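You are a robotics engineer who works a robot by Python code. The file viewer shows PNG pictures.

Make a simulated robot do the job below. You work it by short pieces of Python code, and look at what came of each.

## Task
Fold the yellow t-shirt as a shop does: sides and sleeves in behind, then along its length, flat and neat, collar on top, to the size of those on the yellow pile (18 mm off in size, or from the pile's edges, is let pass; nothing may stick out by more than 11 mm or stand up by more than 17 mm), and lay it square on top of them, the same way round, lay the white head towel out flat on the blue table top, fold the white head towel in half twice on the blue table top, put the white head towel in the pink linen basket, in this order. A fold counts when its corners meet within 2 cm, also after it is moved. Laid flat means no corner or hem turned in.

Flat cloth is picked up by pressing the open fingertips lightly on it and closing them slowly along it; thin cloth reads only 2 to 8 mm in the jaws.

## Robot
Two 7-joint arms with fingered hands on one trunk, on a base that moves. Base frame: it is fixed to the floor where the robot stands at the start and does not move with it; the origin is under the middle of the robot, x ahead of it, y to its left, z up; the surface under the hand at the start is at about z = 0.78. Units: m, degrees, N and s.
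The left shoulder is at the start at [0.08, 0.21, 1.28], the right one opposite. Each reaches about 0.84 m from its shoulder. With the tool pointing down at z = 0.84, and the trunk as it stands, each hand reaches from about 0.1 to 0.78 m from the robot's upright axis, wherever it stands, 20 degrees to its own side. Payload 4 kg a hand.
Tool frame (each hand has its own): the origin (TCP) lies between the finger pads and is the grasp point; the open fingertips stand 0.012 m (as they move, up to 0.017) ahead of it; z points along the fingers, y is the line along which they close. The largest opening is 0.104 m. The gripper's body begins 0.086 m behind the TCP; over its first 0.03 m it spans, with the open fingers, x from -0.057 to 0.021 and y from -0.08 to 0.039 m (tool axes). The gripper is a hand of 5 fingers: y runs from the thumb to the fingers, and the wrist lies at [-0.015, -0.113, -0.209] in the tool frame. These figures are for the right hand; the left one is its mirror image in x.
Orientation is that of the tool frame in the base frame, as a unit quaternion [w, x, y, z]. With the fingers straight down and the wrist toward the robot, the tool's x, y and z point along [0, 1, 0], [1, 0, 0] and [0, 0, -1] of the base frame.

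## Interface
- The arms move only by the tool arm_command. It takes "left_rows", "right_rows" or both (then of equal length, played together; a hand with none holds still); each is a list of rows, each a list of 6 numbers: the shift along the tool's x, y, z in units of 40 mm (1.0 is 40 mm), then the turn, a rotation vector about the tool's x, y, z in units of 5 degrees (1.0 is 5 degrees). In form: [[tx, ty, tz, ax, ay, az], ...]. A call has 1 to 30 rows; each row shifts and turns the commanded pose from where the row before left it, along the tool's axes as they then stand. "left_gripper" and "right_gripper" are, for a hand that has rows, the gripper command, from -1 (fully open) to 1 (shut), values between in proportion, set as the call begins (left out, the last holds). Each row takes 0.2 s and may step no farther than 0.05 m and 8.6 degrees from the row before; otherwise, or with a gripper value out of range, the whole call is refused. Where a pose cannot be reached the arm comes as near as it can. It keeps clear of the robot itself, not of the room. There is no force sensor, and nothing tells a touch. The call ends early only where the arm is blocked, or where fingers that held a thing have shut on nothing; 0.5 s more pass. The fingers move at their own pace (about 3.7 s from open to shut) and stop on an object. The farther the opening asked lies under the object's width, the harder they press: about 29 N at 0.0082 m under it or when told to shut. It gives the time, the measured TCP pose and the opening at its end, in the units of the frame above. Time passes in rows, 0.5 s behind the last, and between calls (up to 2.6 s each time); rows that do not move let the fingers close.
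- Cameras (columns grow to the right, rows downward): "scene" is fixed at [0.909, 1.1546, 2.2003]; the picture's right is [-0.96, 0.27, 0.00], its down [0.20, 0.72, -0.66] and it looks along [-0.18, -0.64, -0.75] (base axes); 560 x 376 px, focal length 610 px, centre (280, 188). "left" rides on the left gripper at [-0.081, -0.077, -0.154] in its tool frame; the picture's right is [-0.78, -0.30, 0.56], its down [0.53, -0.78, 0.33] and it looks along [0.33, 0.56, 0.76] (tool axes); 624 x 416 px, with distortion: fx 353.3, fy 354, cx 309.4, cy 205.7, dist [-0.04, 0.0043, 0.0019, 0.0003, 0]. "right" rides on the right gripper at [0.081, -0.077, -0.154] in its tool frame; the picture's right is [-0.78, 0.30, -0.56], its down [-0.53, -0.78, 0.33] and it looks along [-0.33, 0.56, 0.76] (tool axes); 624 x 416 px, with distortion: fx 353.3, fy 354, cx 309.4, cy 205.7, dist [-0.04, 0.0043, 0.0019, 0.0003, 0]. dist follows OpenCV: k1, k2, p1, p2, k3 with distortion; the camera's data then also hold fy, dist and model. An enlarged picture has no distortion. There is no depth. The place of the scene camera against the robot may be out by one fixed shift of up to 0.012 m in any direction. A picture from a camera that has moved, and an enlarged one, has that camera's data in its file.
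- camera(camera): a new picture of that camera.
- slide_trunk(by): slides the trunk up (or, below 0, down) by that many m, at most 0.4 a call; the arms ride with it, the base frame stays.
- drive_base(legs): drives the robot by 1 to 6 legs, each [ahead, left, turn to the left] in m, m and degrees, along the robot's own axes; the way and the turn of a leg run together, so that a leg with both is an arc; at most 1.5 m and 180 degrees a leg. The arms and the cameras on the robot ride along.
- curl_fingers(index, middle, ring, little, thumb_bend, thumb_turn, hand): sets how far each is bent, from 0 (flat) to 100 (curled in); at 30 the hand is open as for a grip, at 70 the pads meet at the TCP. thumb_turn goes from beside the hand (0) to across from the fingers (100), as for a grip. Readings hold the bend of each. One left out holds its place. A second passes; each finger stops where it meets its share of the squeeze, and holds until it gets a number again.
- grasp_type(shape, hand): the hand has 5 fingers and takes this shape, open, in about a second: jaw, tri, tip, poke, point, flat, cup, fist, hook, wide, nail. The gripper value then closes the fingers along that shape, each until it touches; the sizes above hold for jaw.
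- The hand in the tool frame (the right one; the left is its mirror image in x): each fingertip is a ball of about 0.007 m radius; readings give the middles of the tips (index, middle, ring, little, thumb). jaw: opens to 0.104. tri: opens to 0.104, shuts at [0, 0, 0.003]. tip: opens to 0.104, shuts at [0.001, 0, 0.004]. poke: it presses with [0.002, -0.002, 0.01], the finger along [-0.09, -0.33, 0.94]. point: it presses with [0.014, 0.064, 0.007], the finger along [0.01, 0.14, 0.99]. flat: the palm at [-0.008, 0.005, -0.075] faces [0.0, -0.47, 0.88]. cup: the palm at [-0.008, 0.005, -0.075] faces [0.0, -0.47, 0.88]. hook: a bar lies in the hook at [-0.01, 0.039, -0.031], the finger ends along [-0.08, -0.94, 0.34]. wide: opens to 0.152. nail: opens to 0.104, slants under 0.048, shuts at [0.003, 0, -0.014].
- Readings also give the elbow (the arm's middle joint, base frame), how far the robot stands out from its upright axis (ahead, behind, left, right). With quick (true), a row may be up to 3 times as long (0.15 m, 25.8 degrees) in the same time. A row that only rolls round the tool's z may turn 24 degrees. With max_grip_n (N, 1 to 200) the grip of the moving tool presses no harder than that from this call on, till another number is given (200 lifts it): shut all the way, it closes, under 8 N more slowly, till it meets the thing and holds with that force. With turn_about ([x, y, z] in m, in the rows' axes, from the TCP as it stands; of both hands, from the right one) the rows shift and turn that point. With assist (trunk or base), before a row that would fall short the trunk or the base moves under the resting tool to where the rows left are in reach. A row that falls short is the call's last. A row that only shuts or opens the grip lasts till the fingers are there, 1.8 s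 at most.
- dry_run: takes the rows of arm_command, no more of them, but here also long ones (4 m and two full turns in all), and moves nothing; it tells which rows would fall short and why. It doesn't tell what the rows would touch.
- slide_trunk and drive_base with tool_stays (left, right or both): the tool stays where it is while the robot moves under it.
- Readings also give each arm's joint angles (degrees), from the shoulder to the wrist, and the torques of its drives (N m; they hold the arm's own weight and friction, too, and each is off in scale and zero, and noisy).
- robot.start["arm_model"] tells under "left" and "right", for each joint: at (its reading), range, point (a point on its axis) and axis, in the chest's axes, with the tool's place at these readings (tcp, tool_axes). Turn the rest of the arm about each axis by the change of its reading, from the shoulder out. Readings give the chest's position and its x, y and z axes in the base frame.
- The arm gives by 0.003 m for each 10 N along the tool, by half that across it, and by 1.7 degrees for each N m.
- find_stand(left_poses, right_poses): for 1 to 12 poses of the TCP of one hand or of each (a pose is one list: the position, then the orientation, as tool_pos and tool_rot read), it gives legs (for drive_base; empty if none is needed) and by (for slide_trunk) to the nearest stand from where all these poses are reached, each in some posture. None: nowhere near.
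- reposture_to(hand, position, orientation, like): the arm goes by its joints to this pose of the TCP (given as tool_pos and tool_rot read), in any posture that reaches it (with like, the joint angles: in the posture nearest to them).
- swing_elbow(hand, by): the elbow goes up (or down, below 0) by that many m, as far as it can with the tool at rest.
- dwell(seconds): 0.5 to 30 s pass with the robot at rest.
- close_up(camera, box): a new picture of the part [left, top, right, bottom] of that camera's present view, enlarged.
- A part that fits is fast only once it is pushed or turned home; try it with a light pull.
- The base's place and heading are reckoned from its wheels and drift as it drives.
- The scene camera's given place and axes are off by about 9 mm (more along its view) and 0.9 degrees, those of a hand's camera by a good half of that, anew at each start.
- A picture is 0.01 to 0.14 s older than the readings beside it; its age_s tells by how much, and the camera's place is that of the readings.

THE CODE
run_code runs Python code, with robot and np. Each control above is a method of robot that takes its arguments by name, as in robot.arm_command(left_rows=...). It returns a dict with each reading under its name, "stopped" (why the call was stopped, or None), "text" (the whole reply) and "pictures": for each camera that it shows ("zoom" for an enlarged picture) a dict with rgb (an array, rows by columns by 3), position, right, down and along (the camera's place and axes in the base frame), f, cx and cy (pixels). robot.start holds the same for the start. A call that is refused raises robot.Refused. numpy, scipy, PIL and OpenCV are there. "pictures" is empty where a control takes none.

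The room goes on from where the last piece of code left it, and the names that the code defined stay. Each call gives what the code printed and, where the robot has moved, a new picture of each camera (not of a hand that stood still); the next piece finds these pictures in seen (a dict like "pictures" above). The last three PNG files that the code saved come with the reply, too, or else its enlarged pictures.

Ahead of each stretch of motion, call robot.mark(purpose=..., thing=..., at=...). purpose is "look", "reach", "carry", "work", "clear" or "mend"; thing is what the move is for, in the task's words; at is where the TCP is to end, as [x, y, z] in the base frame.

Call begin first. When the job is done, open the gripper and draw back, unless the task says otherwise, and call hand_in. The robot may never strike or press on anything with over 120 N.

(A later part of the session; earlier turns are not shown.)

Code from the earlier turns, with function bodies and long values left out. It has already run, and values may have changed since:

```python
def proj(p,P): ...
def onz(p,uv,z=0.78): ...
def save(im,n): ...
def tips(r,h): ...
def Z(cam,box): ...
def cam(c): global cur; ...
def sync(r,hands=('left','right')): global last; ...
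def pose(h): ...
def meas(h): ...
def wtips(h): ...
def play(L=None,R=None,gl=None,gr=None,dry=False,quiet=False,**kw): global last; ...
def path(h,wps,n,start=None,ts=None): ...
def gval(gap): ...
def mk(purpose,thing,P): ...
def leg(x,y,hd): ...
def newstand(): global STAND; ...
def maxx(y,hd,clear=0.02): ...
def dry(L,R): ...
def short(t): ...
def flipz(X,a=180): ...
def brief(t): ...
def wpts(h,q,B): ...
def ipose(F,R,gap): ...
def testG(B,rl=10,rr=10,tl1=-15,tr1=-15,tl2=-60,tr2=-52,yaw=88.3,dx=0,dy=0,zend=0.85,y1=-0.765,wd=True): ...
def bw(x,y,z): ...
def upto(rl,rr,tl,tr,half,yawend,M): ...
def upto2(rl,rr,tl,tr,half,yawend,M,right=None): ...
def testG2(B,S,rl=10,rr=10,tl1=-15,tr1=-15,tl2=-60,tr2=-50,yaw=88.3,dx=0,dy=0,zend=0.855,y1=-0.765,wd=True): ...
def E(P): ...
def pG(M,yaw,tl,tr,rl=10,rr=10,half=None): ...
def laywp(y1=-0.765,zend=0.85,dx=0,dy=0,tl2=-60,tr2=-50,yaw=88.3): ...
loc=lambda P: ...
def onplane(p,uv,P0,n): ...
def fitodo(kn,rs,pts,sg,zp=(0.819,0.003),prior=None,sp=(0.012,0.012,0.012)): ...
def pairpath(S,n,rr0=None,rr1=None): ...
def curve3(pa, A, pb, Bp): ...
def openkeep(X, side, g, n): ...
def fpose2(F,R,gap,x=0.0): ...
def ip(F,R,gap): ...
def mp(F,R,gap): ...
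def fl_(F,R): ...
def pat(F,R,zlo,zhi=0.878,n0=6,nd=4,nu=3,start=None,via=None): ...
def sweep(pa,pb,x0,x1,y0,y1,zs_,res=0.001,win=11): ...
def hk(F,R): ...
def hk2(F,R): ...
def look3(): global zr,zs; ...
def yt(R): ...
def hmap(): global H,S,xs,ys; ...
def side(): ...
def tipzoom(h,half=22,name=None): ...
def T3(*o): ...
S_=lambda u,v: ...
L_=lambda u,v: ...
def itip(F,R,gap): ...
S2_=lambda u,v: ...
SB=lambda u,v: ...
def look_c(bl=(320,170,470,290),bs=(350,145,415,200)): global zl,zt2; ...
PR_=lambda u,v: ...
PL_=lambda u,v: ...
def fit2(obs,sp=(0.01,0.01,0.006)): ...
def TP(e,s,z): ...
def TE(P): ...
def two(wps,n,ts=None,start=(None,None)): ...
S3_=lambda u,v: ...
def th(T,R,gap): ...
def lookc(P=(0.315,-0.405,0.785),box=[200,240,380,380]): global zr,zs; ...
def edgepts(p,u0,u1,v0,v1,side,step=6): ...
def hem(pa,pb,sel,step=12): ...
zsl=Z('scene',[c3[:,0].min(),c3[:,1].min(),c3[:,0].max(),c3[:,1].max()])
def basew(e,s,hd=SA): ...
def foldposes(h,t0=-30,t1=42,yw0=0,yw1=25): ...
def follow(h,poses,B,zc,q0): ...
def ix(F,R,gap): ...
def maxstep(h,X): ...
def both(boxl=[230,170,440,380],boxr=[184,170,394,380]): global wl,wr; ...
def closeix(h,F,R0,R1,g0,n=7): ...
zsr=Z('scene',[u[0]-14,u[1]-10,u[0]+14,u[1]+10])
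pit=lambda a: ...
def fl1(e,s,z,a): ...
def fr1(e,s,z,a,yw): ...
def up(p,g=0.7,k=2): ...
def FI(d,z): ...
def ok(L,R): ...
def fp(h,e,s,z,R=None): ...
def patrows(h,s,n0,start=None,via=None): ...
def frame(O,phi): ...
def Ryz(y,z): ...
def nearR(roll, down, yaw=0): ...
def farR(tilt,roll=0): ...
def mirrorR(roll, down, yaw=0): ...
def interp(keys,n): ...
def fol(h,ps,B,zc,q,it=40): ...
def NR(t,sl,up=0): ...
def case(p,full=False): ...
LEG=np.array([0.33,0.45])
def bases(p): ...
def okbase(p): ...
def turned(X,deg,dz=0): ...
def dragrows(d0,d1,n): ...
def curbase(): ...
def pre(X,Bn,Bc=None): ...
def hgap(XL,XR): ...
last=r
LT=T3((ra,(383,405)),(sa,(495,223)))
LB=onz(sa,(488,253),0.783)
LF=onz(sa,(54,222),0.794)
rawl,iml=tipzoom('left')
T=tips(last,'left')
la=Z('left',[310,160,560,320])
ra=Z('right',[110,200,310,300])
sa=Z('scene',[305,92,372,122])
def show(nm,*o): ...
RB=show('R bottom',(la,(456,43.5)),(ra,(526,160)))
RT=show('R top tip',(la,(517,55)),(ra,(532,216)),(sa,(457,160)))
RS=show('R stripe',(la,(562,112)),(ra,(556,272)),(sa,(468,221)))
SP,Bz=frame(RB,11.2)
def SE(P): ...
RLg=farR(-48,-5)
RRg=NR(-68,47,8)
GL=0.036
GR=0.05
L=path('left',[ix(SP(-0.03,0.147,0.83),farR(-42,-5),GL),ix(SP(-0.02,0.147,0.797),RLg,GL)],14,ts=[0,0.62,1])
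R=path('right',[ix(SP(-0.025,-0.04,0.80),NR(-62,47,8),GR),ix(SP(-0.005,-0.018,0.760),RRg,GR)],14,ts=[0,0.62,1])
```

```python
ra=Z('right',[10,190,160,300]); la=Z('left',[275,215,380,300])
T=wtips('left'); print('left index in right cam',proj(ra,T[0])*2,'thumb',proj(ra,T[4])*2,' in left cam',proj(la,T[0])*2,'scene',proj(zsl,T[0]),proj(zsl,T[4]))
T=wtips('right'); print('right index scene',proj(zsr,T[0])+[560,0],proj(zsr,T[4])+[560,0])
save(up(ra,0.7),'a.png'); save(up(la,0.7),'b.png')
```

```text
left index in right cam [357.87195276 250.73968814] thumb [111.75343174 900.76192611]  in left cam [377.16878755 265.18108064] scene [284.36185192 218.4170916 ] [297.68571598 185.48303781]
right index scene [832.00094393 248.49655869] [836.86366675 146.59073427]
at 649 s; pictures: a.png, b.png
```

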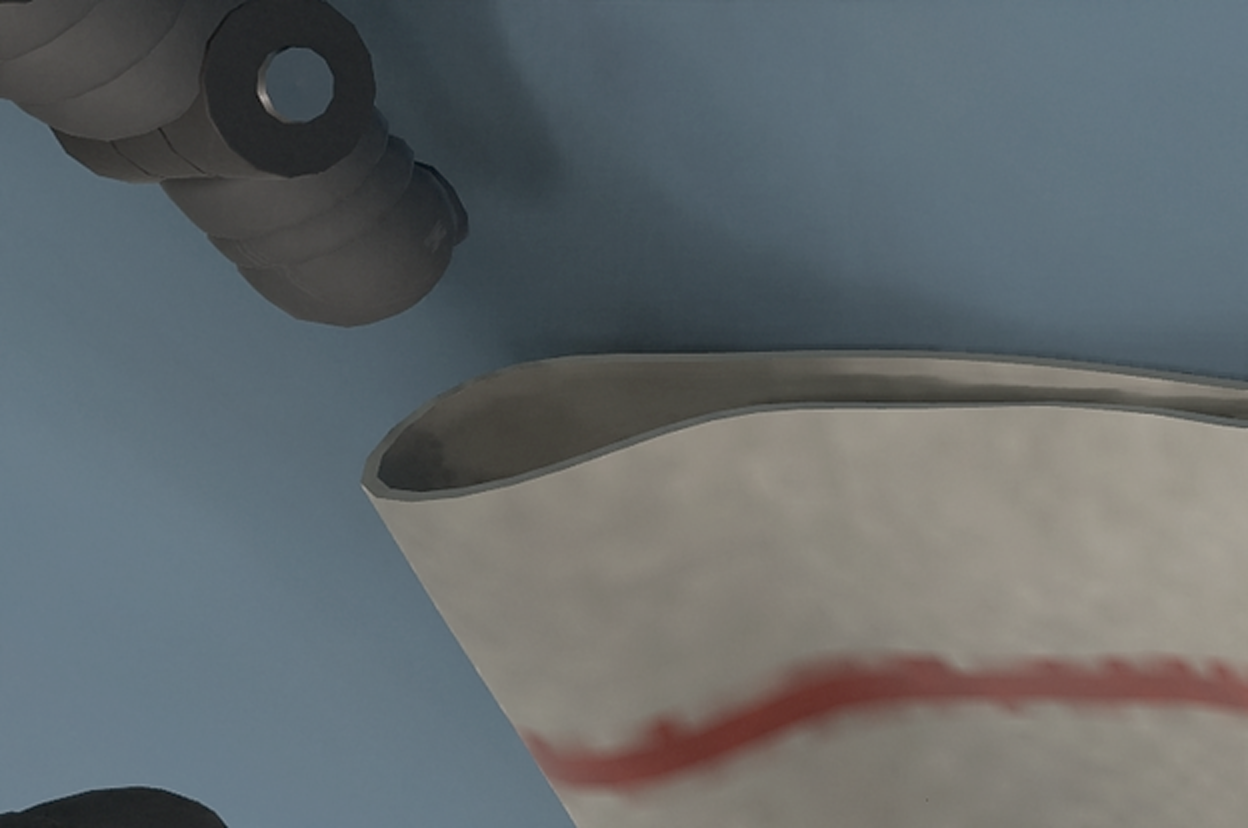

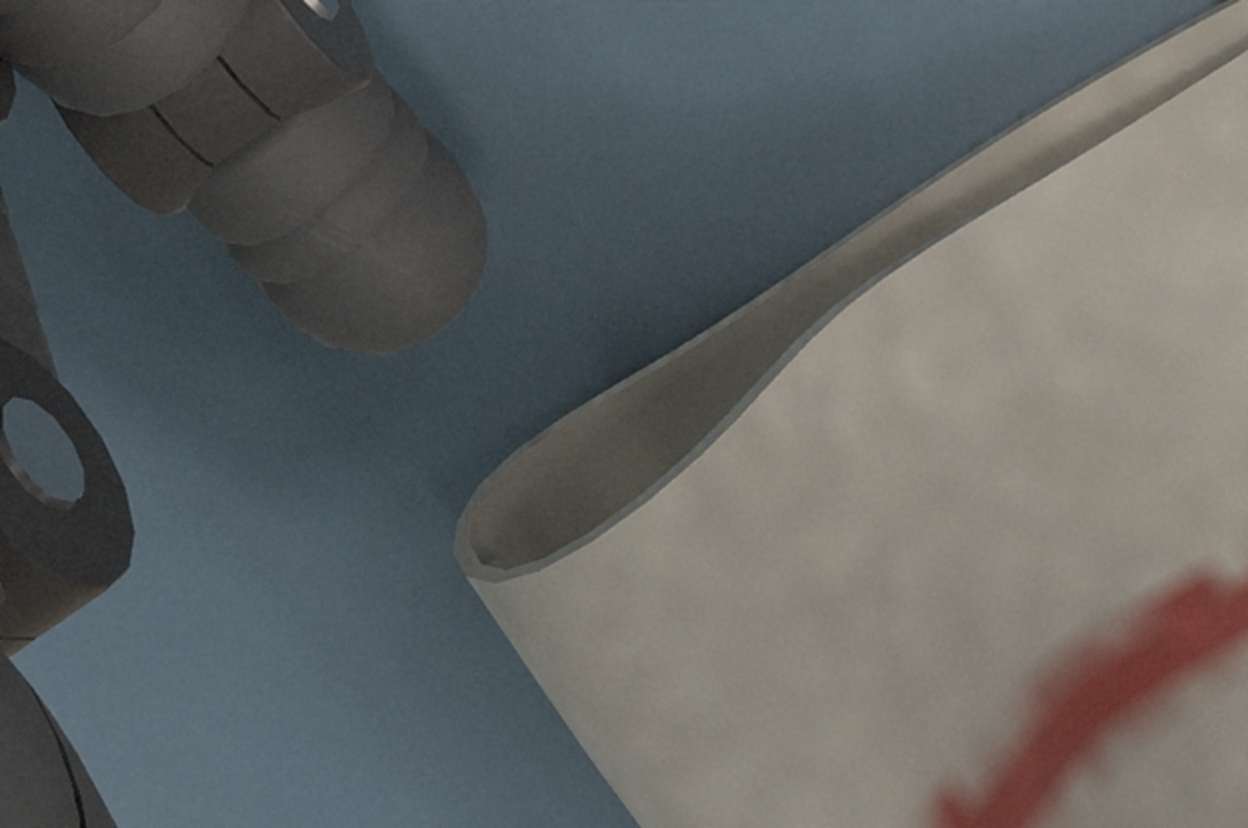

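```python
B_=T3((ra,(175,113)),(la,(191,125)),(zsl,(283,217))); print('ball',B_[1],SE(B_[0]).round(4))
topR=np.array([(520,365),(440,400),(385,440),(366,475),(380,495),(420,498),(500,485),(600,452),(700,420),(780,405),(900,405)])/2
topL=np.array([(580,410),(500,465),(462,520),(462,560),(490,578),(540,568),(620,520),(720,430),(830,310),(930,240)])/2
A=[(258,275),(261,255),(272,243),(290,239),(308,243),(322,254),(335,270),(352,282)]
for (P,e_),(P2,e2) in zip(curve3(zsl,A,ra,topR),curve3(zsl,A,la,topL)): print(SE(P).round(4),e_,SE(P2).round(4),e2)
print('bottom',[SE(onz(ra,(u/2,v/2),0.783)).round(4) for u,v in[(560,357),(700,352),(850,350)]],[SE(onz(la,(u/2,v/2),0.783)).round(4) for u,v in[(620,385),(720,325)]])
rb=Z('right',[230,190,360,320]); lb=Z('left',[480,60,624,190])
save(up(rb,0.7),'a.png'); save(up(lb,0.7),'b.png'); print(proj(rb,wtips('right')[0])*2,proj(lb,wtips('right')[0])*2)
```

```text
ball [0.8 1.  0.3] [-0.02    0.1477  0.7959]
[0.0013 0.1563 0.7906] 0.0 [0.0024 0.1563 0.7914] 0.0
[0.0026 0.1558 0.7995] 0.0001 [0.0001 0.155  0.7971] 0.0007
[0.0003 0.1522 0.802 ] 0.0004 [-0.002   0.1523  0.8005] 0.0
[-0.0042  0.1467  0.8004] 0.0 [-0.0051  0.1466  0.7995] 0.0
[0.0005 0.1415 0.8027] 0.0 [0.0003 0.1415 0.8025] 0.0001
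[0.001  0.137  0.7987] 0.0 [0.0006 0.137  0.7984] 0.0
[0.0016 0.1327 0.7929] 0.0 [0.0012 0.1327 0.7926] 0.0
[0.0018 0.1272 0.7883] 0.0 [0.0011 0.1271 0.7878] 0.0
bottom [array([0.0015, 0.1506, 0.783 ]), array([-0.0003,  0.1347,  0.783 ]), array([-0.0018,  0.1184,  0.783 ])] [array([0.0007, 0.144 , 0.783 ]), array([0.0005, 0.1362, 0.783 ])]
[835.9431516  229.87387503] [775.02182185 255.34225575]
at 649 s; pictures: a.png, b.png
```

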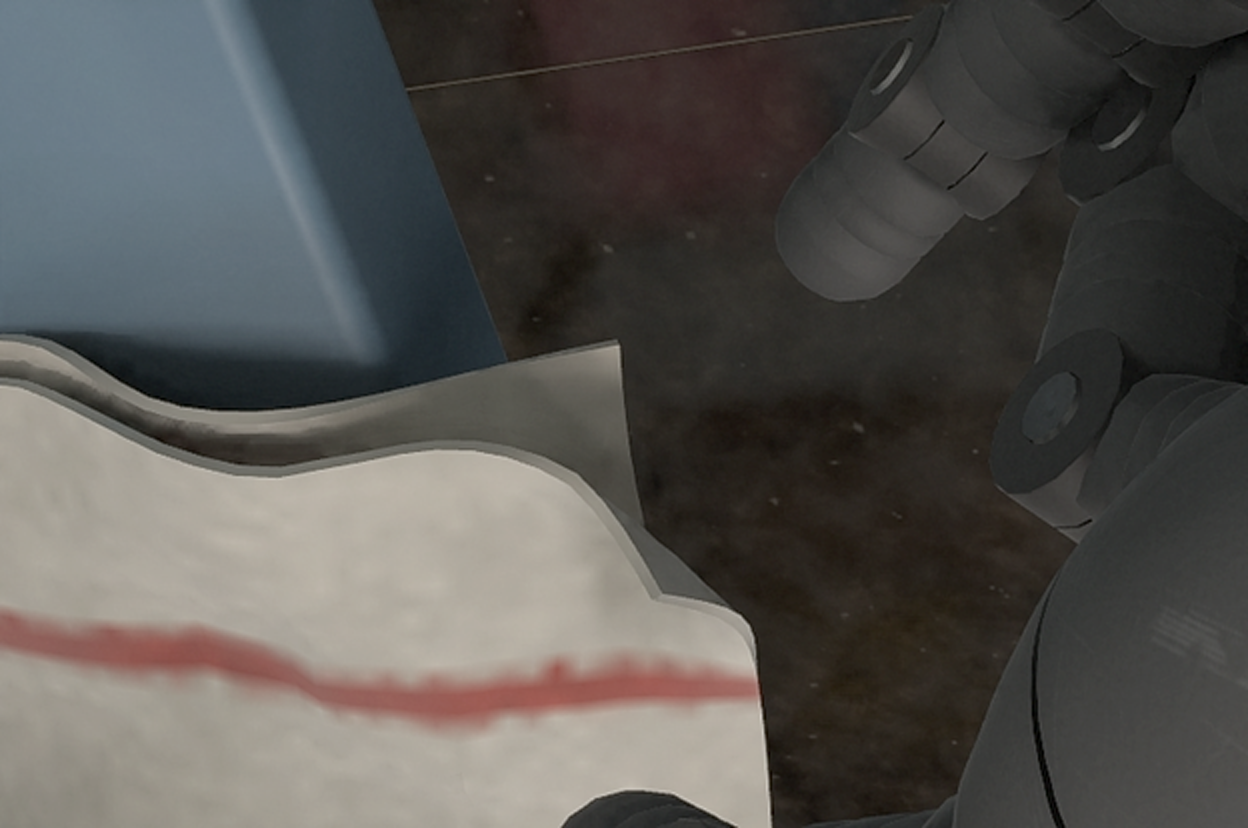

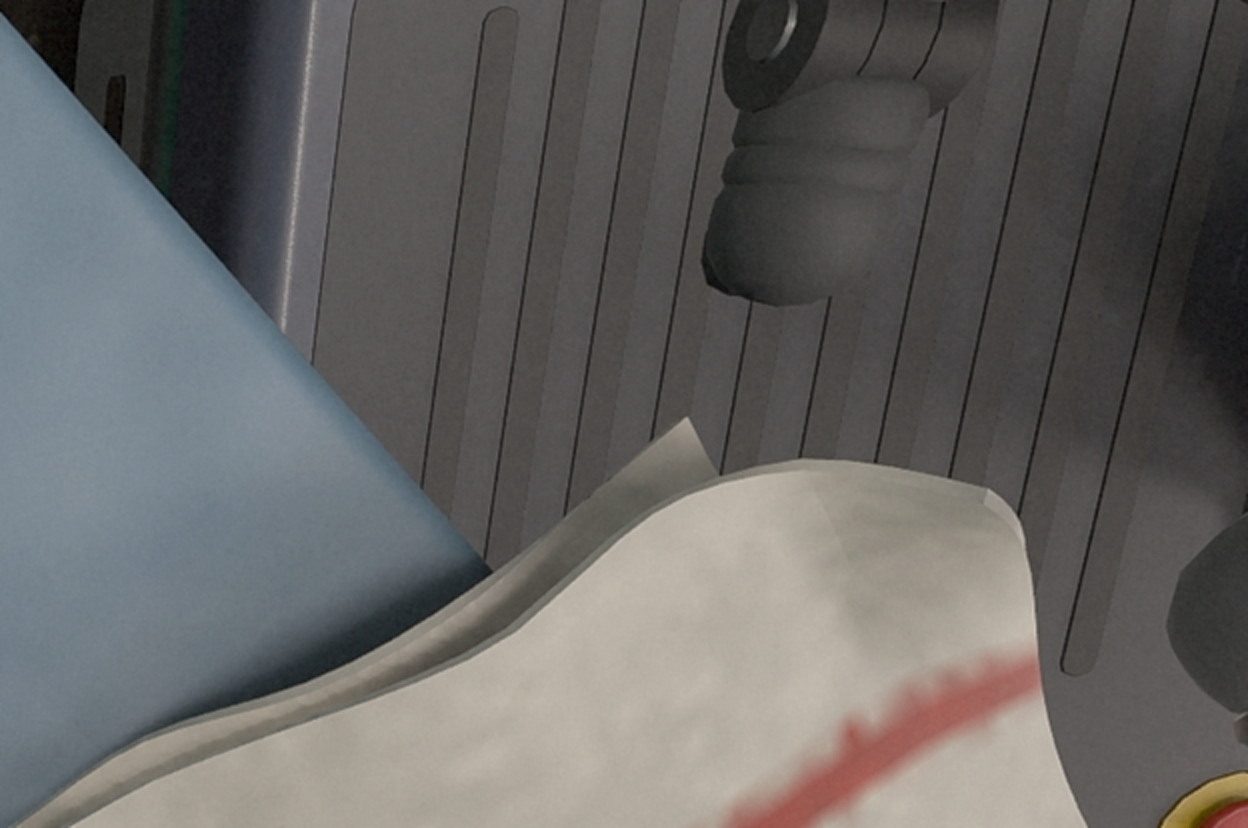

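```python
X=T3((ra,(147,42)),(la,(160,2))); print('DIP cap',SE(X[0]).round(4),X[1])
X=T3((rb,(422.5,116)),(lb,(392.5,114))); print('ball',SE(X[0]).round(4),X[1],TE(X[0]).round(4),'told',SE(wtips('right')[0]).round(4))
X=T3((rb,(309.5,171)),(lb,(343.5,209))); print('bottom corner',SE(X[0]).round(4),X[1],TE(X[0]).round(4))
X=T3((rb,(329,298)),(lb,(494,246))); print('top tip',SE(X[0]).round(4),X[1])
X=T3((rb,(378,343)),(lb,(518,336))); print('stripe',SE(X[0]).round(4),X[1])
print('edge lb',[TE(onz(lb,uv,0.777)).round(4) for uv in[(245,286),(0,6)]],'rb lower',[TE(onz(rb,uv,0.756)).round(4) for uv in[(253,180),(187,2)]])
```

```text
DIP cap [-0.0357  0.1401  0.7998] [0.7 0.7]
ball [-0.0063 -0.0183  0.7621] [0.6 0.6] [-0.0421 -0.251   0.7621] told [-0.0044 -0.0172  0.76  ]
bottom corner [-0.0003  0.0005  0.7744] [0.1 0.1] [-0.0225 -0.2488  0.7744]
top tip [ 0.0095 -0.0077  0.7962] [0.1 0.1]
stripe [ 0.0328 -0.0117  0.7824] [0.2 0.2]
edge lb [array([-0.0022, -0.25  ,  0.777 ]), array([-0.0018, -0.3175,  0.777 ])] rb lower [array([-0.0007, -0.2356,  0.756 ]), array([-0.0009, -0.2776,  0.756 ])]
at 649 s; pictures: none, as the robot has not moved
```

```python
L=path('left',[ix(SP(-0.012,0.1448,0.7932),RLg,GL),ix(SP(0.004,0.1445,0.7925),RLg,GL),ix(SP(0.015,0.1445,0.7935),RLg,GL)],9)
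R=path('right',[ix(SP(0.012,0.005,0.761),RRg,GR),ix(SP(0.015,0.008,0.775),RRg,GR),ix(SP(0.016,0.009,0.784),RRg,GR)],9)
if ok(L,R):
    play(L,R)
    for c in('scene','left','right'): cam(c)
    both()
    for h in('left','right'): print(np.array([SE(p) for p in wtips(h)[[0,4]]]).round(4))
    ra=Z('right',[30,190,200,340]); save(up(ra,0.7),'c.png')
```

```text
t 651.4 stopped None base [-0.0375, -0.1206, -46.2] chest z 1.2788
left [ 0.3465 -0.4247  0.815 ] err mm [-0.   0.2  0. ] deg 0.2 gap 0.0349 q [-24, 46, 8, 38, -10, -94, -36] elb [ 0.23 -0.22  1.06]
right [ 0.2165 -0.3943  0.8151] err mm [ 0.8  0.  -0.1] deg 0.2 gap 0.0493 q [-16, -11, -3, 98, 24, -63, 111] elb [-0.2  -0.28  0.99]
[[0.0165 0.1446 0.7932]
 [0.049  0.144  0.8325]]
[[0.0171 0.0106 0.7842]
 [0.0406 0.0176 0.8442]]
at 651 s; pictures: scene, right, left, b.png, a.png, c.png
```

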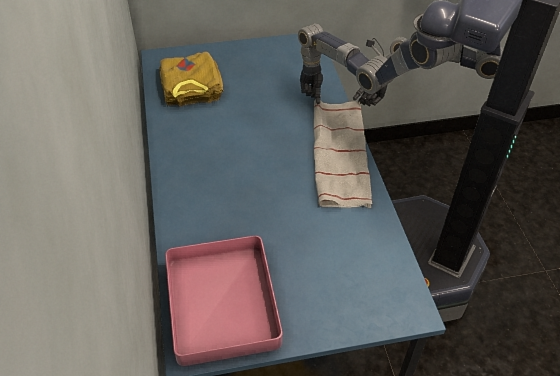

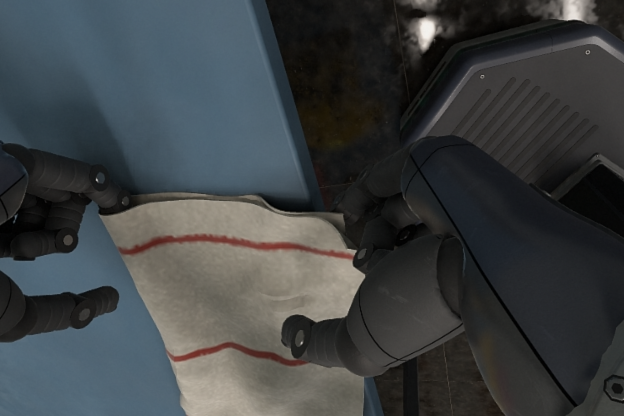

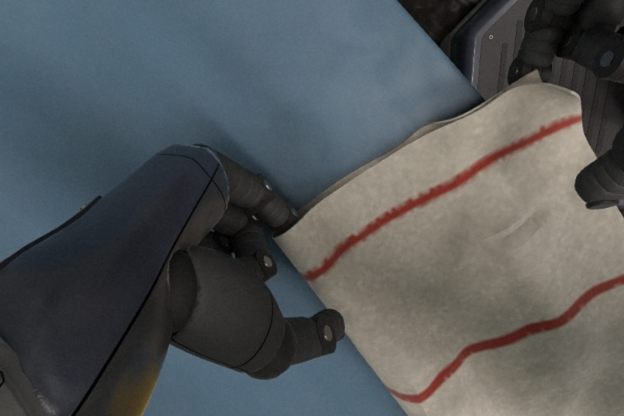

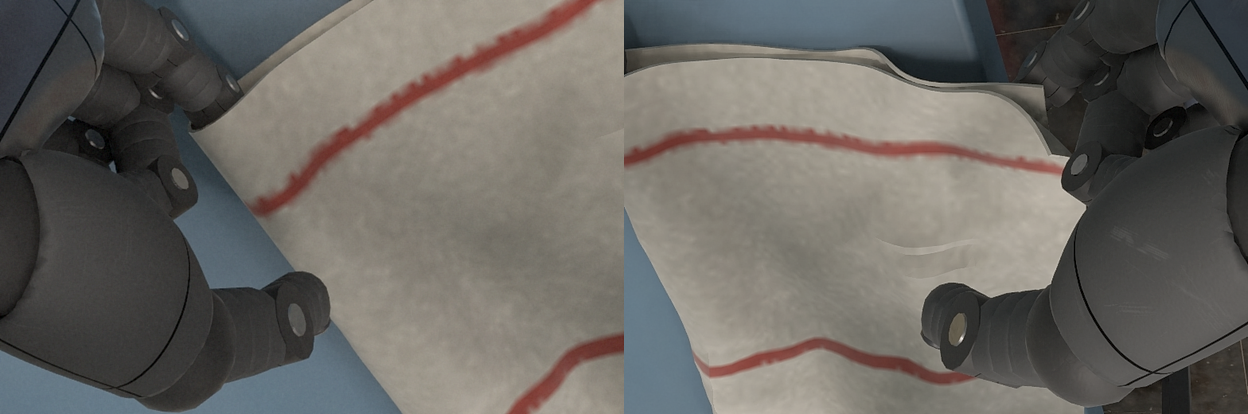

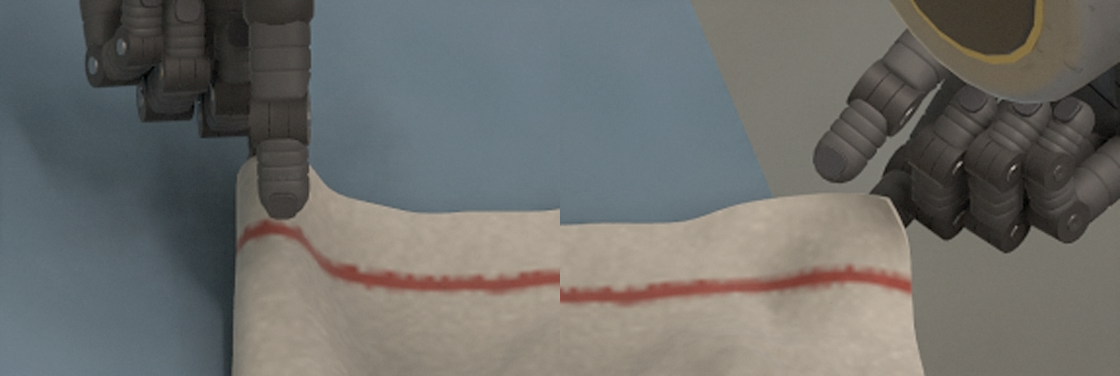

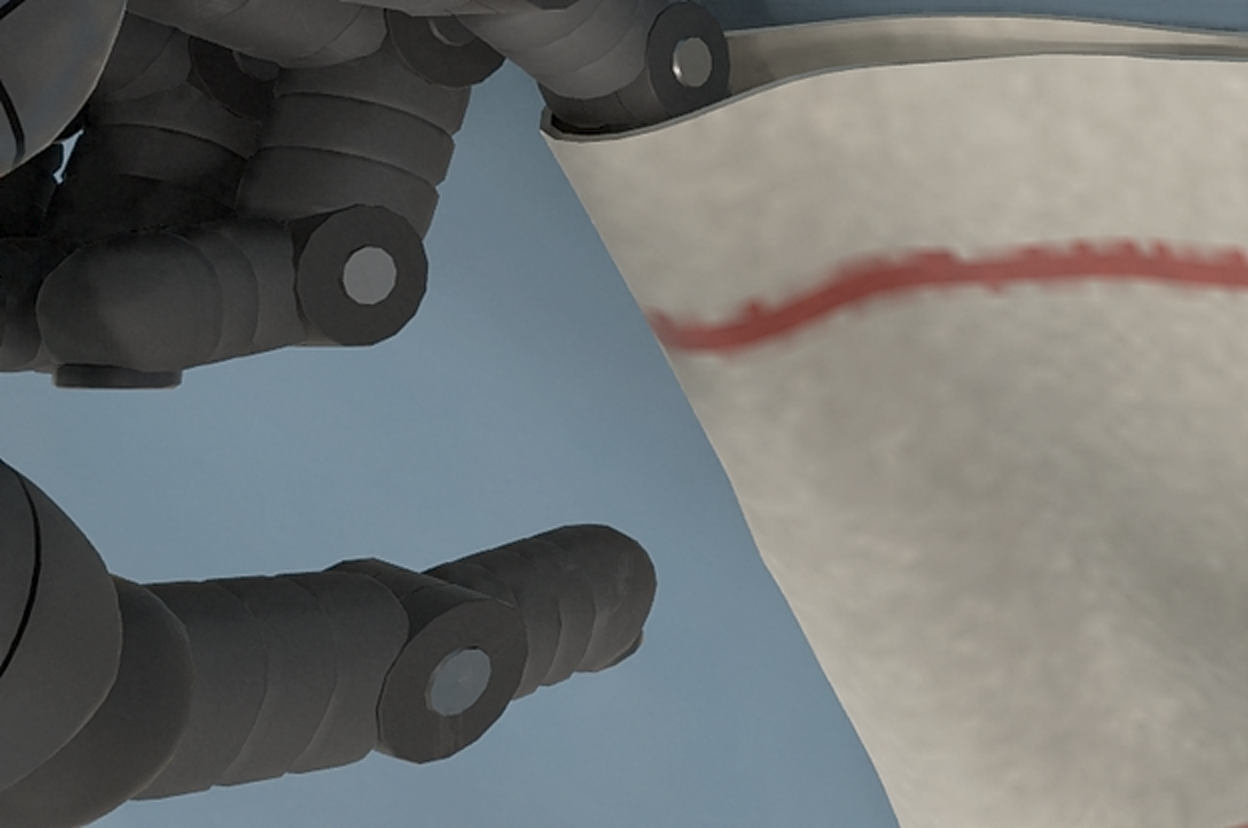

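```python
def closerows(F0,F1,R,g0,n):
    out=[]
    for i in range(n):
        f=min(1,(i+1.5)/(g0/0.028/0.2)); k=min(1,(i+1)/5); out.append(ix(F0+(F1-F0)*k,R,g0*(1-f)))
    return out
L=closerows(SP(0.015,0.1445,0.7935),SP(0.014,0.1445,0.799),RLg,GL,11)
R=closerows(SP(0.016,0.009,0.784),SP(0.0165,0.0105,0.7915),RRg,GR,11)
if ok(L,R):
    mk('work','white head towel: pinch the right end',L[-1][0])
    play(L,R,gl=1,gr=1,max_grip_n=9)
    for c in('scene','left','right'): cam(c)
    both()
    for h in('left','right'): print(np.array([SE(p) for p in wtips(h)[[0,4]]]).round(4), meas(h)[1].inv().apply(wtips(h)[[0,4]]-meas(h)[0]).round(4))
```

```text
t 654.1 stopped None base [-0.0375, -0.1206, -46.2] chest z 1.2788
left [ 0.3432 -0.4376  0.8072] err mm [-0.1 -0.2  0.1] deg 0.2 gap 0.0 q [-24, 49, 8, 31, -10, -90, -34] elb [ 0.24 -0.23  1.07]
right [ 0.2118 -0.4024  0.8002] err mm [-0.   0.1  0.5] deg 0.2 gap 0.0 q [-15, -11, -2, 95, 26, -62, 108] elb [-0.2  -0.28  0.99]
[[0.016  0.1401 0.8007]
 [0.0233 0.1437 0.8093]] [[-0.0044  0.0048  0.0048]
 [-0.0008 -0.0065  0.0041]]
[[0.0159 0.0128 0.7942]
 [0.0237 0.0129 0.8083]] [[ 0.0025  0.0054  0.0042]
 [-0.0002 -0.0105  0.0042]]
at 654 s; pictures: scene, right, left, b.png, a.png
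```

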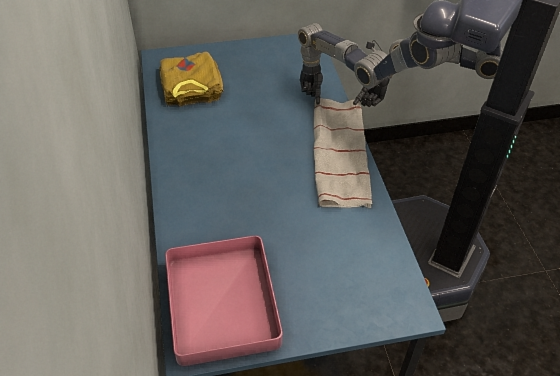

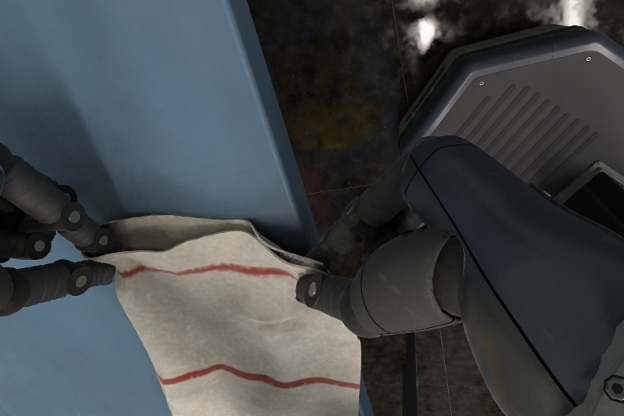

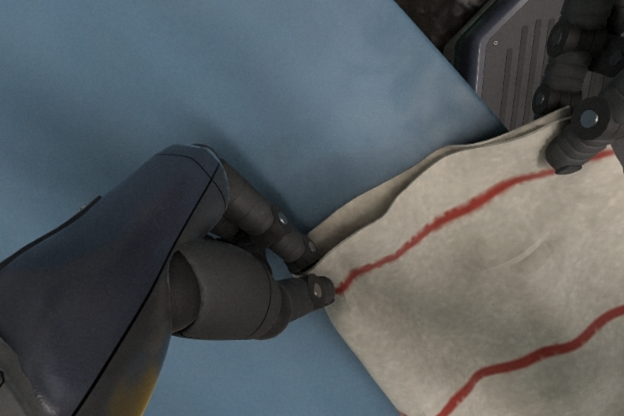

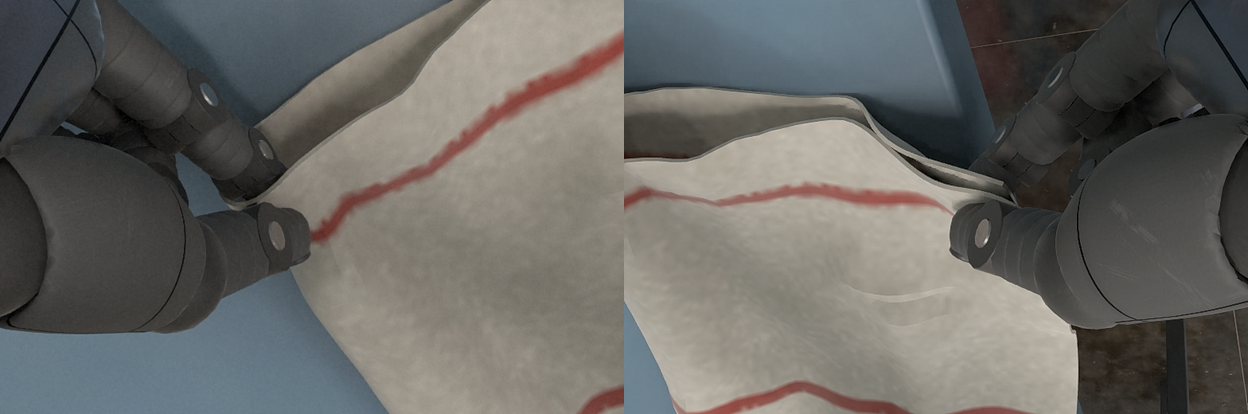

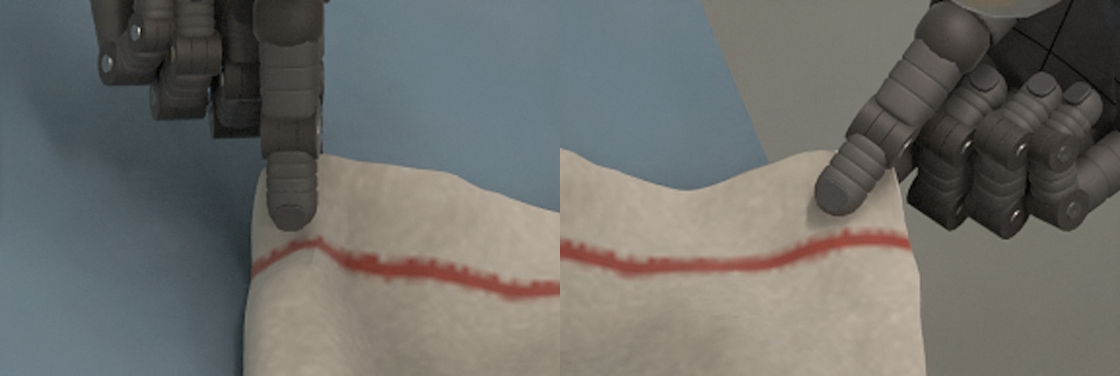

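```python
print(SE(pose('left')[0]).round(4),SE(pose('right')[0]).round(4),curbase())
Bc=curbase(); uvec=SP(1,0,0)-SP(0,0,0); vvec=SP(0,1,0)-SP(0,0,0)
for du in(0.28,0.31,0.34):
    a0=0.25-du/2; z0=0.79+np.sqrt(0.208**2-(du/2)**2)
    B1=(Bc[0]+du*uvec[0],Bc[1]+du*uvec[1],Bc[2])
    N0=[pose('right'),(SP(a0,0.013,z0),NR(-20,45,10))]; N1=[(SP(a0+du,0.013,z0),NR(-20,45,10)),(SP(0.471,0.016,0.812),NR(42,42,15))]
    F0=[pose('left'),(SP(a0,0.147,z0+0.005),farR(-12,-5))]; F1=[(SP(a0+du,0.147,z0+0.005),farR(-12,-5)),(SP(0.467,0.149,0.828),farR(40,-3))]
    print(du,round(a0,3),round(z0,3),np.round(B1,3),'leg',np.linalg.norm(np.array(B1[:2])-LEG).round(3),'col',round(maxx(B1[1],B1[2])-B1[0],3))
    for h,A,B_ in(('right',N0,N1),('left',F0,F1)):
        m0,q0=fol(h,interp(A,2),Bc,1.279,last[h+'_joint angles']); m1,q1=fol(h,interp(B_,3)[1:],B1,1.279,q0[-1]); print('  ',h,[(round(m),j) for m,j in m0+m1],np.round(q1[-1]))
    print('  gap',[round(hgap(a,b),3) for a,b in zip(interp(F0,2)+interp(F1,2),interp(N0,2)+interp(N1,2))])
```

```text
[0.0162 0.1448 0.8071] [0.0169 0.0089 0.7997] (np.float64(-0.039081167974505754), np.float64(-0.13199955576466138), np.float64(-46.35624012556972))
0.28 0.11 0.944 [  0.031   0.139 -46.356] leg 0.431 col 0.193
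   right [(52, 4), (37, 6), (9, 6), (9, 6), (9, 6), (10, 6)] [ -93.   41.   13.   14.  -76. -105.  148.]
   left [(26, 6), (12, 6), (12, 6), (30, 6), (25, 6), (20, 6)] [  72.    7.  -35.   68.   79.  -95. -106.]
  gap [np.float64(0.065), np.float64(0.045), np.float64(0.03), np.float64(0.03), np.float64(0.018), np.float64(0.024)]
0.31 0.095 0.929 [  0.039   0.168 -46.356] leg 0.405 col 0.187
   right [(52, 4), (38, 4), (12, 6), (11, 6), (10, 6), (10, 6)] [ -93.   32.   11.   28.  -76. -105.  142.]
   left [(26, 6), (13, 6), (8, 6), (24, 6), (27, 6), (23, 6)] [  51.    5.  -16.   69.   77.  -92. -105.]
  gap [np.float64(0.065), np.float64(0.045), np.float64(0.03), np.float64(0.03), np.float64(0.018), np.float64(0.024)]
0.34 0.08 0.91 [  0.047   0.197 -46.356] leg 0.38 col 0.181
   right [(52, 4), (39, 4), (16, 6), (14, 6), (12, 6), (11, 6)] [ -90.   26.    8.   38.  -74. -104.  138.]
   left [(26, 6), (15, 6), (11, 6), (25, 6), (31, 6), (27, 6)] [  24.    5.    7.   69.   76.  -88. -104.]
  gap [np.float64(0.065), np.float64(0.045), np.float64(0.03), np.float64(0.03), np.float64(0.018), np.float64(0.024)]
at 654 s; pictures: none, as the robot has not moved
```

```python
def flipkeys(du,a0,z0,t1,t2,sl=50):
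    Rk=[(SP(0.035,0.010,0.86),NR(-50,48,9)),(SP(a0,0.011,z0),NR(t1,sl,10)),(SP(a0,0.011,z0),NR(t2,sl,10)),(SP(0.445-du,0.014,0.875),NR(32,sl,12)),(SP(0.471-du,0.016,0.812),NR(42,sl-3,15))]
    Lk=[(SP(0.034,0.148,0.866),farR(-38,-6)),(SP(a0,0.150,z0+0.004),farR(t1,-8)),(SP(a0,0.150,z0+0.004),farR(t2,-8)),(SP(0.442-du,0.152,0.885),farR(30,-8)),(SP(0.467-du,0.153,0.828),farR(40,-6))]
    return Lk,Rk
for du,a0,z0 in((0.28,0.11,0.944),(0.31,0.095,0.93)):
  for t1,t2 in((-25,10),(-5,-5)):
    Lk,Rk=flipkeys(du,a0,z0,t1,t2)
    L=interp([pose('left')]+Lk,5)[1:]; R=interp([pose('right')]+Rk,5)[1:]
    print(du,t1,t2,brief(dry(L,R)),[round(hgap(a,b),3) for a,b in zip(Lk,Rk)])
```

```text
0.28 -25 10 OK [np.float64(0.054), np.float64(0.054), np.float64(0.06), np.float64(0.064), np.float64(0.05)]
0.28 -5 -5 OK [np.float64(0.054), np.float64(0.056), np.float64(0.056), np.float64(0.064), np.float64(0.05)]
0.31 -25 10 OK [np.float64(0.054), np.float64(0.054), np.float64(0.06), np.float64(0.064), np.float64(0.05)]
0.31 -5 -5 OK [np.float64(0.054), np.float64(0.056), np.float64(0.056), np.float64(0.064), np.float64(0.05)]
at 654 s; pictures: scene
```

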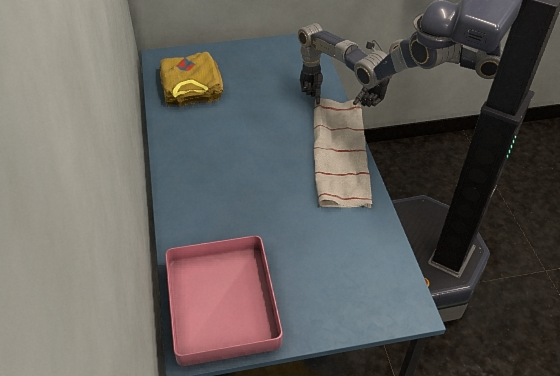

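```python
Lk,Rk=flipkeys(0.28,0.11,0.944,-3,-3)
L=path('left',[(SP(0.040,0.147,0.866),farR(-32,-6)),Lk[1]],15,ts=[0,0.38,1]); R=path('right',[(SP(0.041,0.010,0.86),NR(-44,48,9)),Rk[1]],15,ts=[0,0.38,1])
if ok(L,R):
    mk('work','white head towel: second fold, end over end',SP(0.47,0.08,0.82))
    play(L,R)
    for c in('scene','left','right'): cam(c)
    both()
    zd=Z('scene',[280,60,400,220]); save(up(zd,0.8),'c.png')
```

```text
t 657.7 stopped None base [-0.0375, -0.1206, -46.2] chest z 1.2794
left [ 0.3732 -0.3472  0.9476] err mm [ 1.3  0.7 -0.4] deg 0.4 gap 0.0 q [-14, 25, 29, 97, 25, -112, -58] elb [ 0.21 -0.13  1.  ]
right [ 0.2383 -0.3125  0.9444] err mm [1.  0.5 0.4] deg 0.1 gap 0.0 q [-45, 12, -38, 100, -46, -111, 139] elb [-0.09 -0.33  0.98]
at 658 s; pictures: scene, right, left, b.png, a.png, c.png
```

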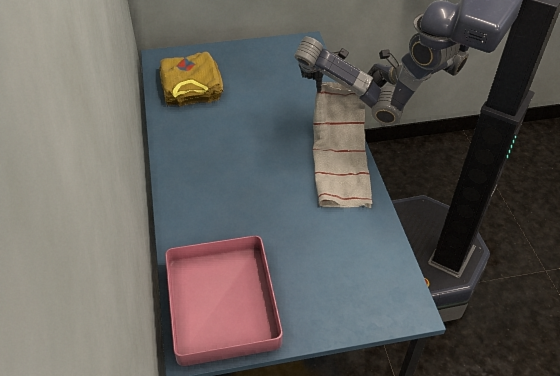

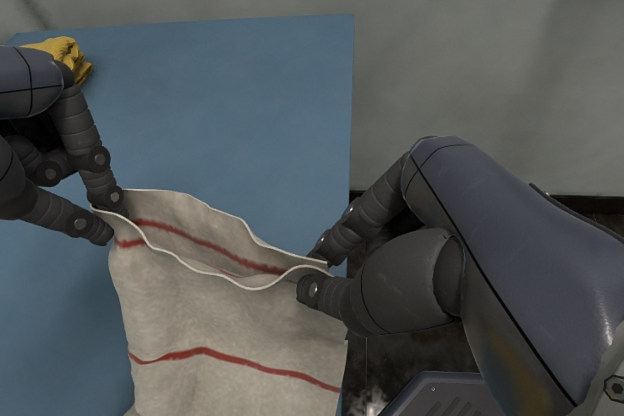

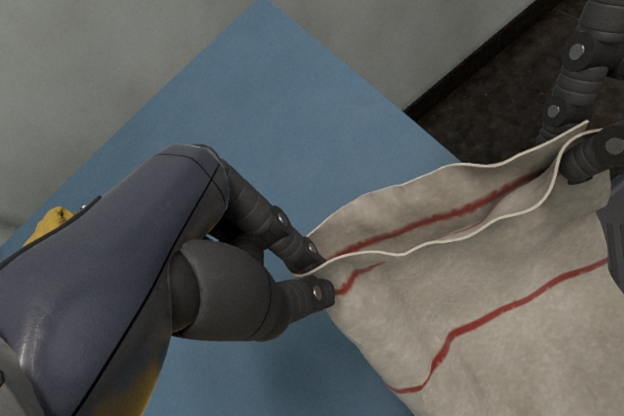

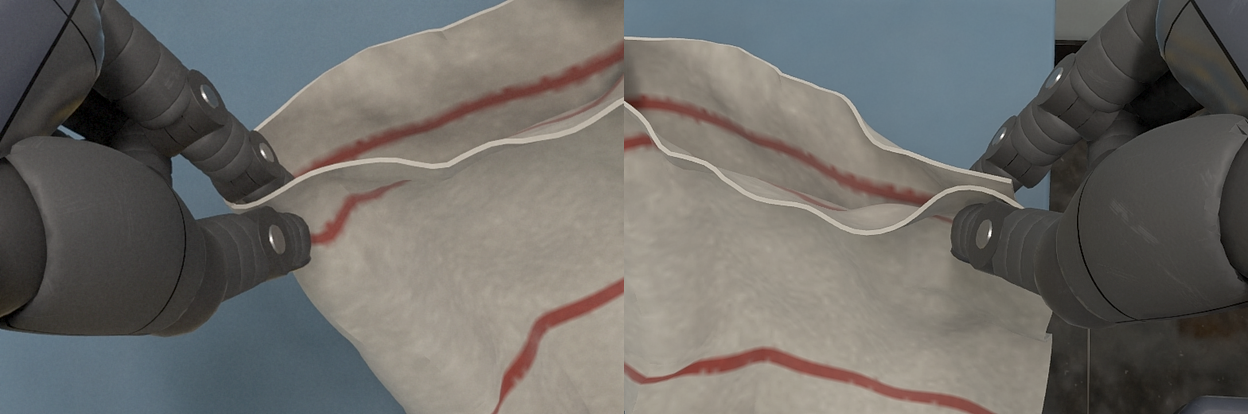

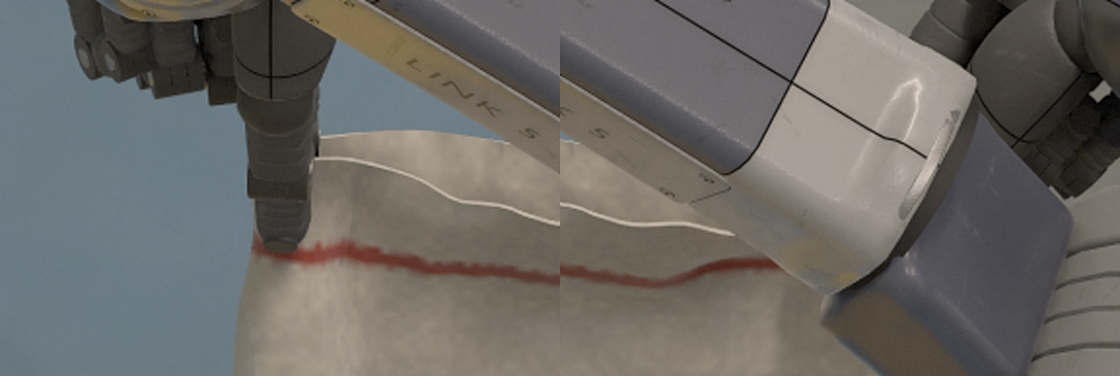

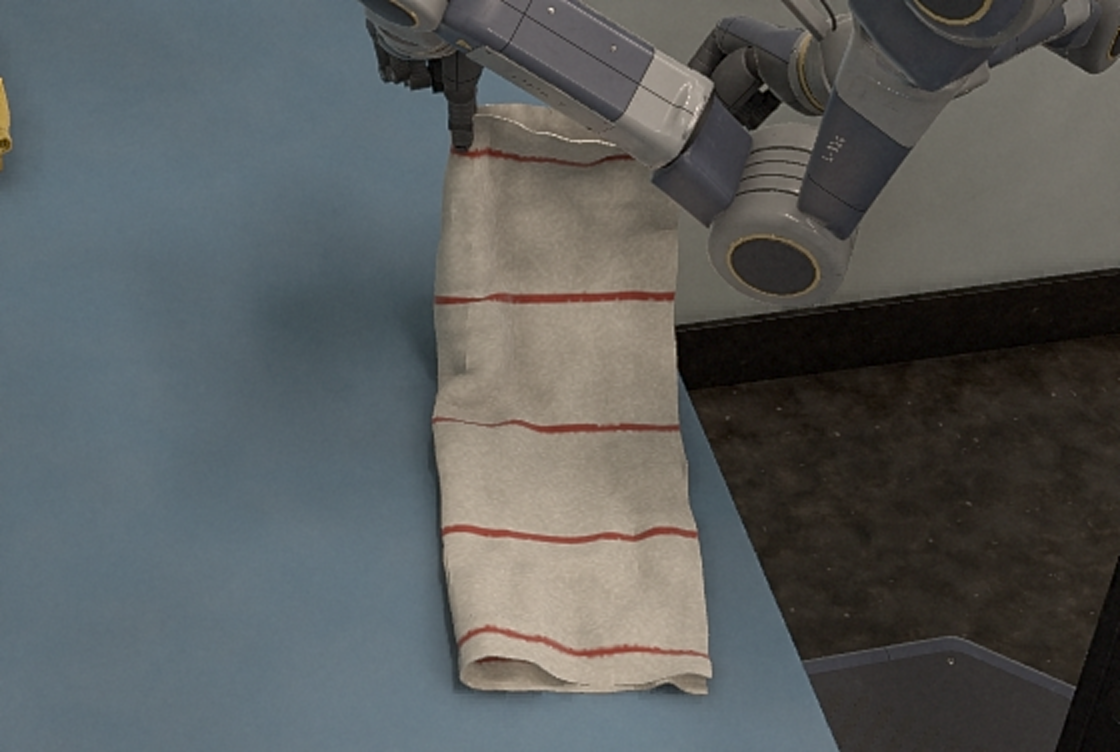

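```python
Lk,Rk=flipkeys(0.28,0.11,0.944,-3,-3)
L=interp([pose('left')]+Lk[3:],8)[1:]; R=interp([pose('right')]+Rk[3:],8)[1:]
t=brief(dry(L,R)); print(t)
if t=='OK':
    Bc=curbase(); B1=(Bc[0]+0.28*uvec[0],Bc[1]+0.28*uvec[1],Bc[2]); lg=leg(*B1); print(lg)
    r=robot.drive_base(legs=[lg]); print(r['stopped'],r['robot x, y, heading']); sync(r); newstand()
    for c in('scene','left','right'): cam(c)
    print(SE(pose('left')[0]).round(4),SE(pose('right')[0]).round(4))
    rawl,iml=tipzoom('left'); rawr,imr=tipzoom('right'); save(np.hstack([iml,imr]),'b.png')
    zd=Z('scene',[280,100,400,220]); save(up(zd,0.8),'c.png')
```

```text
OK
[-0.14736582924512523, 0.23808257468974214, 0.0]
None [0.0278, 0.1456, -46.5]
[0.3833 0.1485 0.9477] [0.3836 0.0096 0.945 ]
left [[343.0, 261.0], [291.0, 140.0], [244.0, 134.0], [206.0, 126.0], [334.0, 282.0]] rad 19.8
right [[161.0, 220.0], [315.0, 144.0], [365.0, 160.0], [397.0, 176.0], [170.0, 251.0]] rad 19.6
at 661 s; pictures: scene, right, left, b.png, c.png
```

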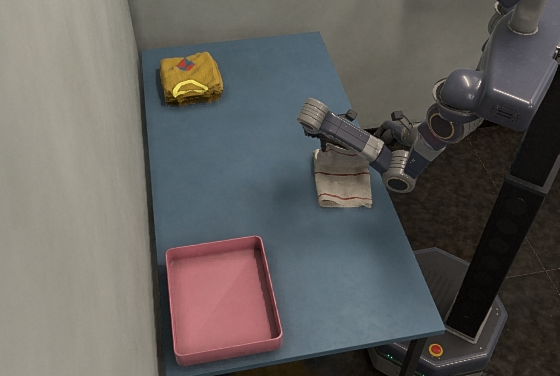

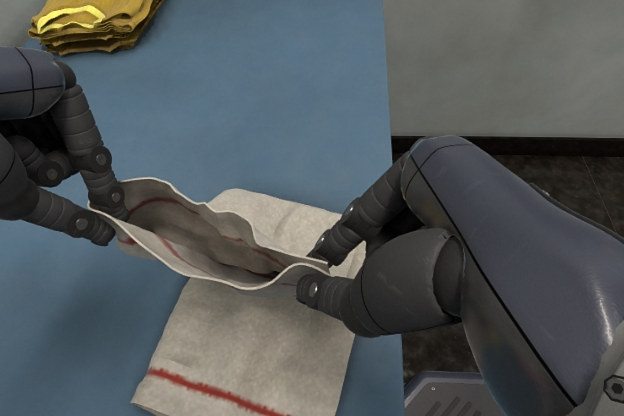

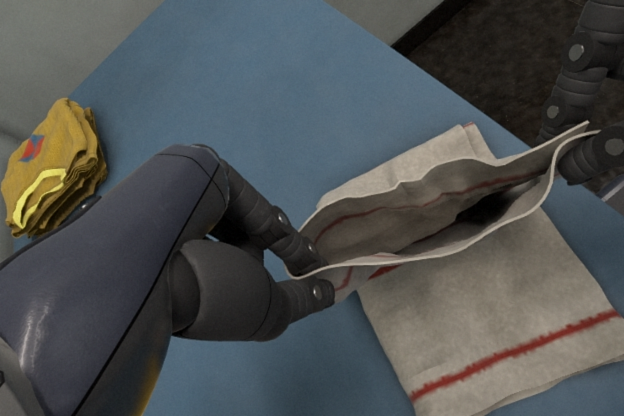

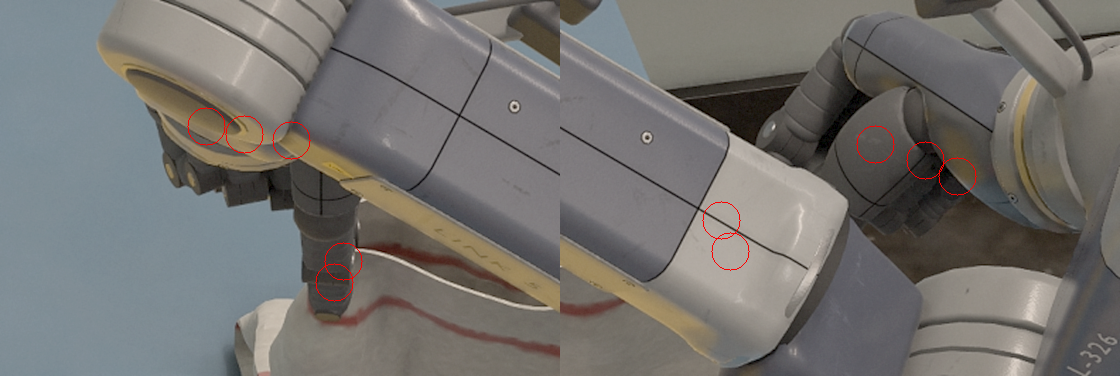

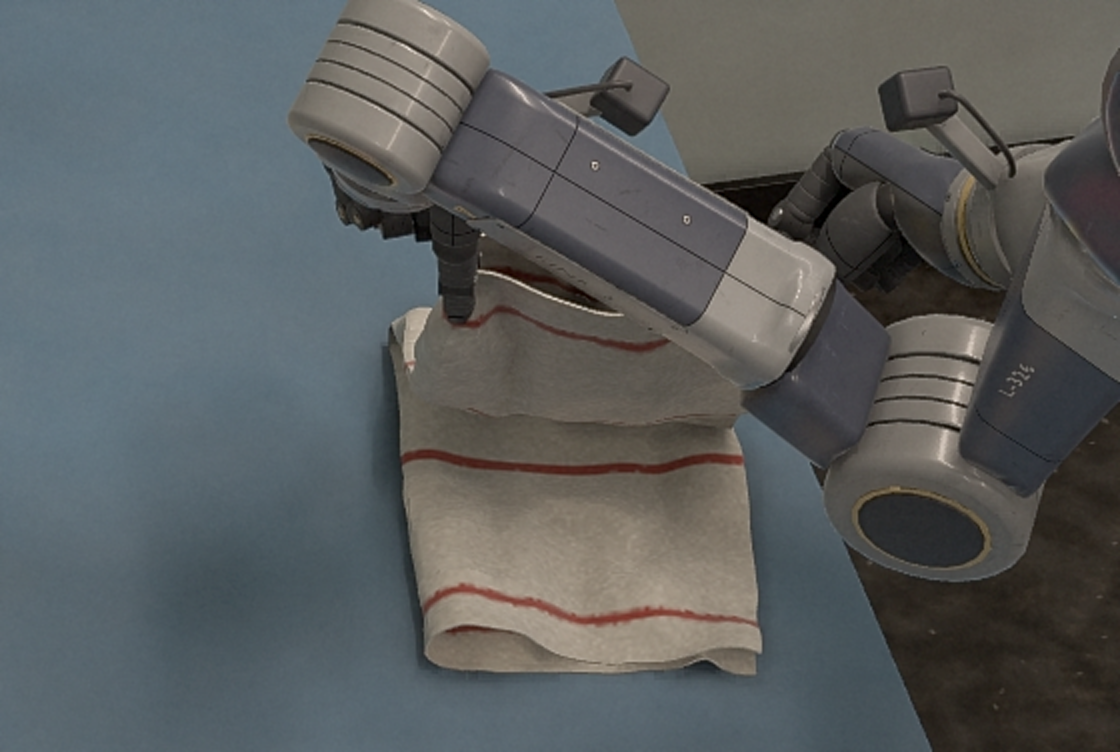

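```python
T=tips(last,'left'); fit2([(T[4],rawl,(330,300))])
print(SE(pose('left')[0]).round(4),SE(pose('right')[0]).round(4))
L=path('left',[(SP(0.425,0.153,0.912),farR(20,-8)),(SP(0.453,0.155,0.862),farR(36,-7))],12)
R=path('right',[(SP(0.428,0.012,0.905),NR(22,50,11)),(SP(0.457,0.013,0.850),NR(38,48,14))],12)
if ok(L,R):
    play(L,R)
    for c in('scene','left','right'): cam(c)
    both()
    zd=Z('scene',[295,140,395,220]); save(up(zd,0.8),'c.png')
```

```text
[ 0.  -0.1  0.4  0.7  0.2] [ 2.5 -4.2 -1.4]
[0.3919 0.1503 0.9477] [0.392  0.0114 0.945 ]
t 665.7 stopped None base [0.0277, 0.1456, -46.5] chest z 1.2798
left [ 0.4632 -0.017   0.8622] err mm [0.  0.3 0.2] deg 0.3 gap 0.0 q [85, 13, -60, 75, 85, -89, -92] elb [0.27 0.28 0.99]
right [0.3263 0.0223 0.8503] err mm [-0.5 -0.1  0.3] deg 0.2 gap 0.0 q [-76, 28, -31, 44, -52, -115, 143] elb [ 0.04 -0.    1.01]
at 666 s; pictures: scene, right, left, b.png, a.png, c.png
```

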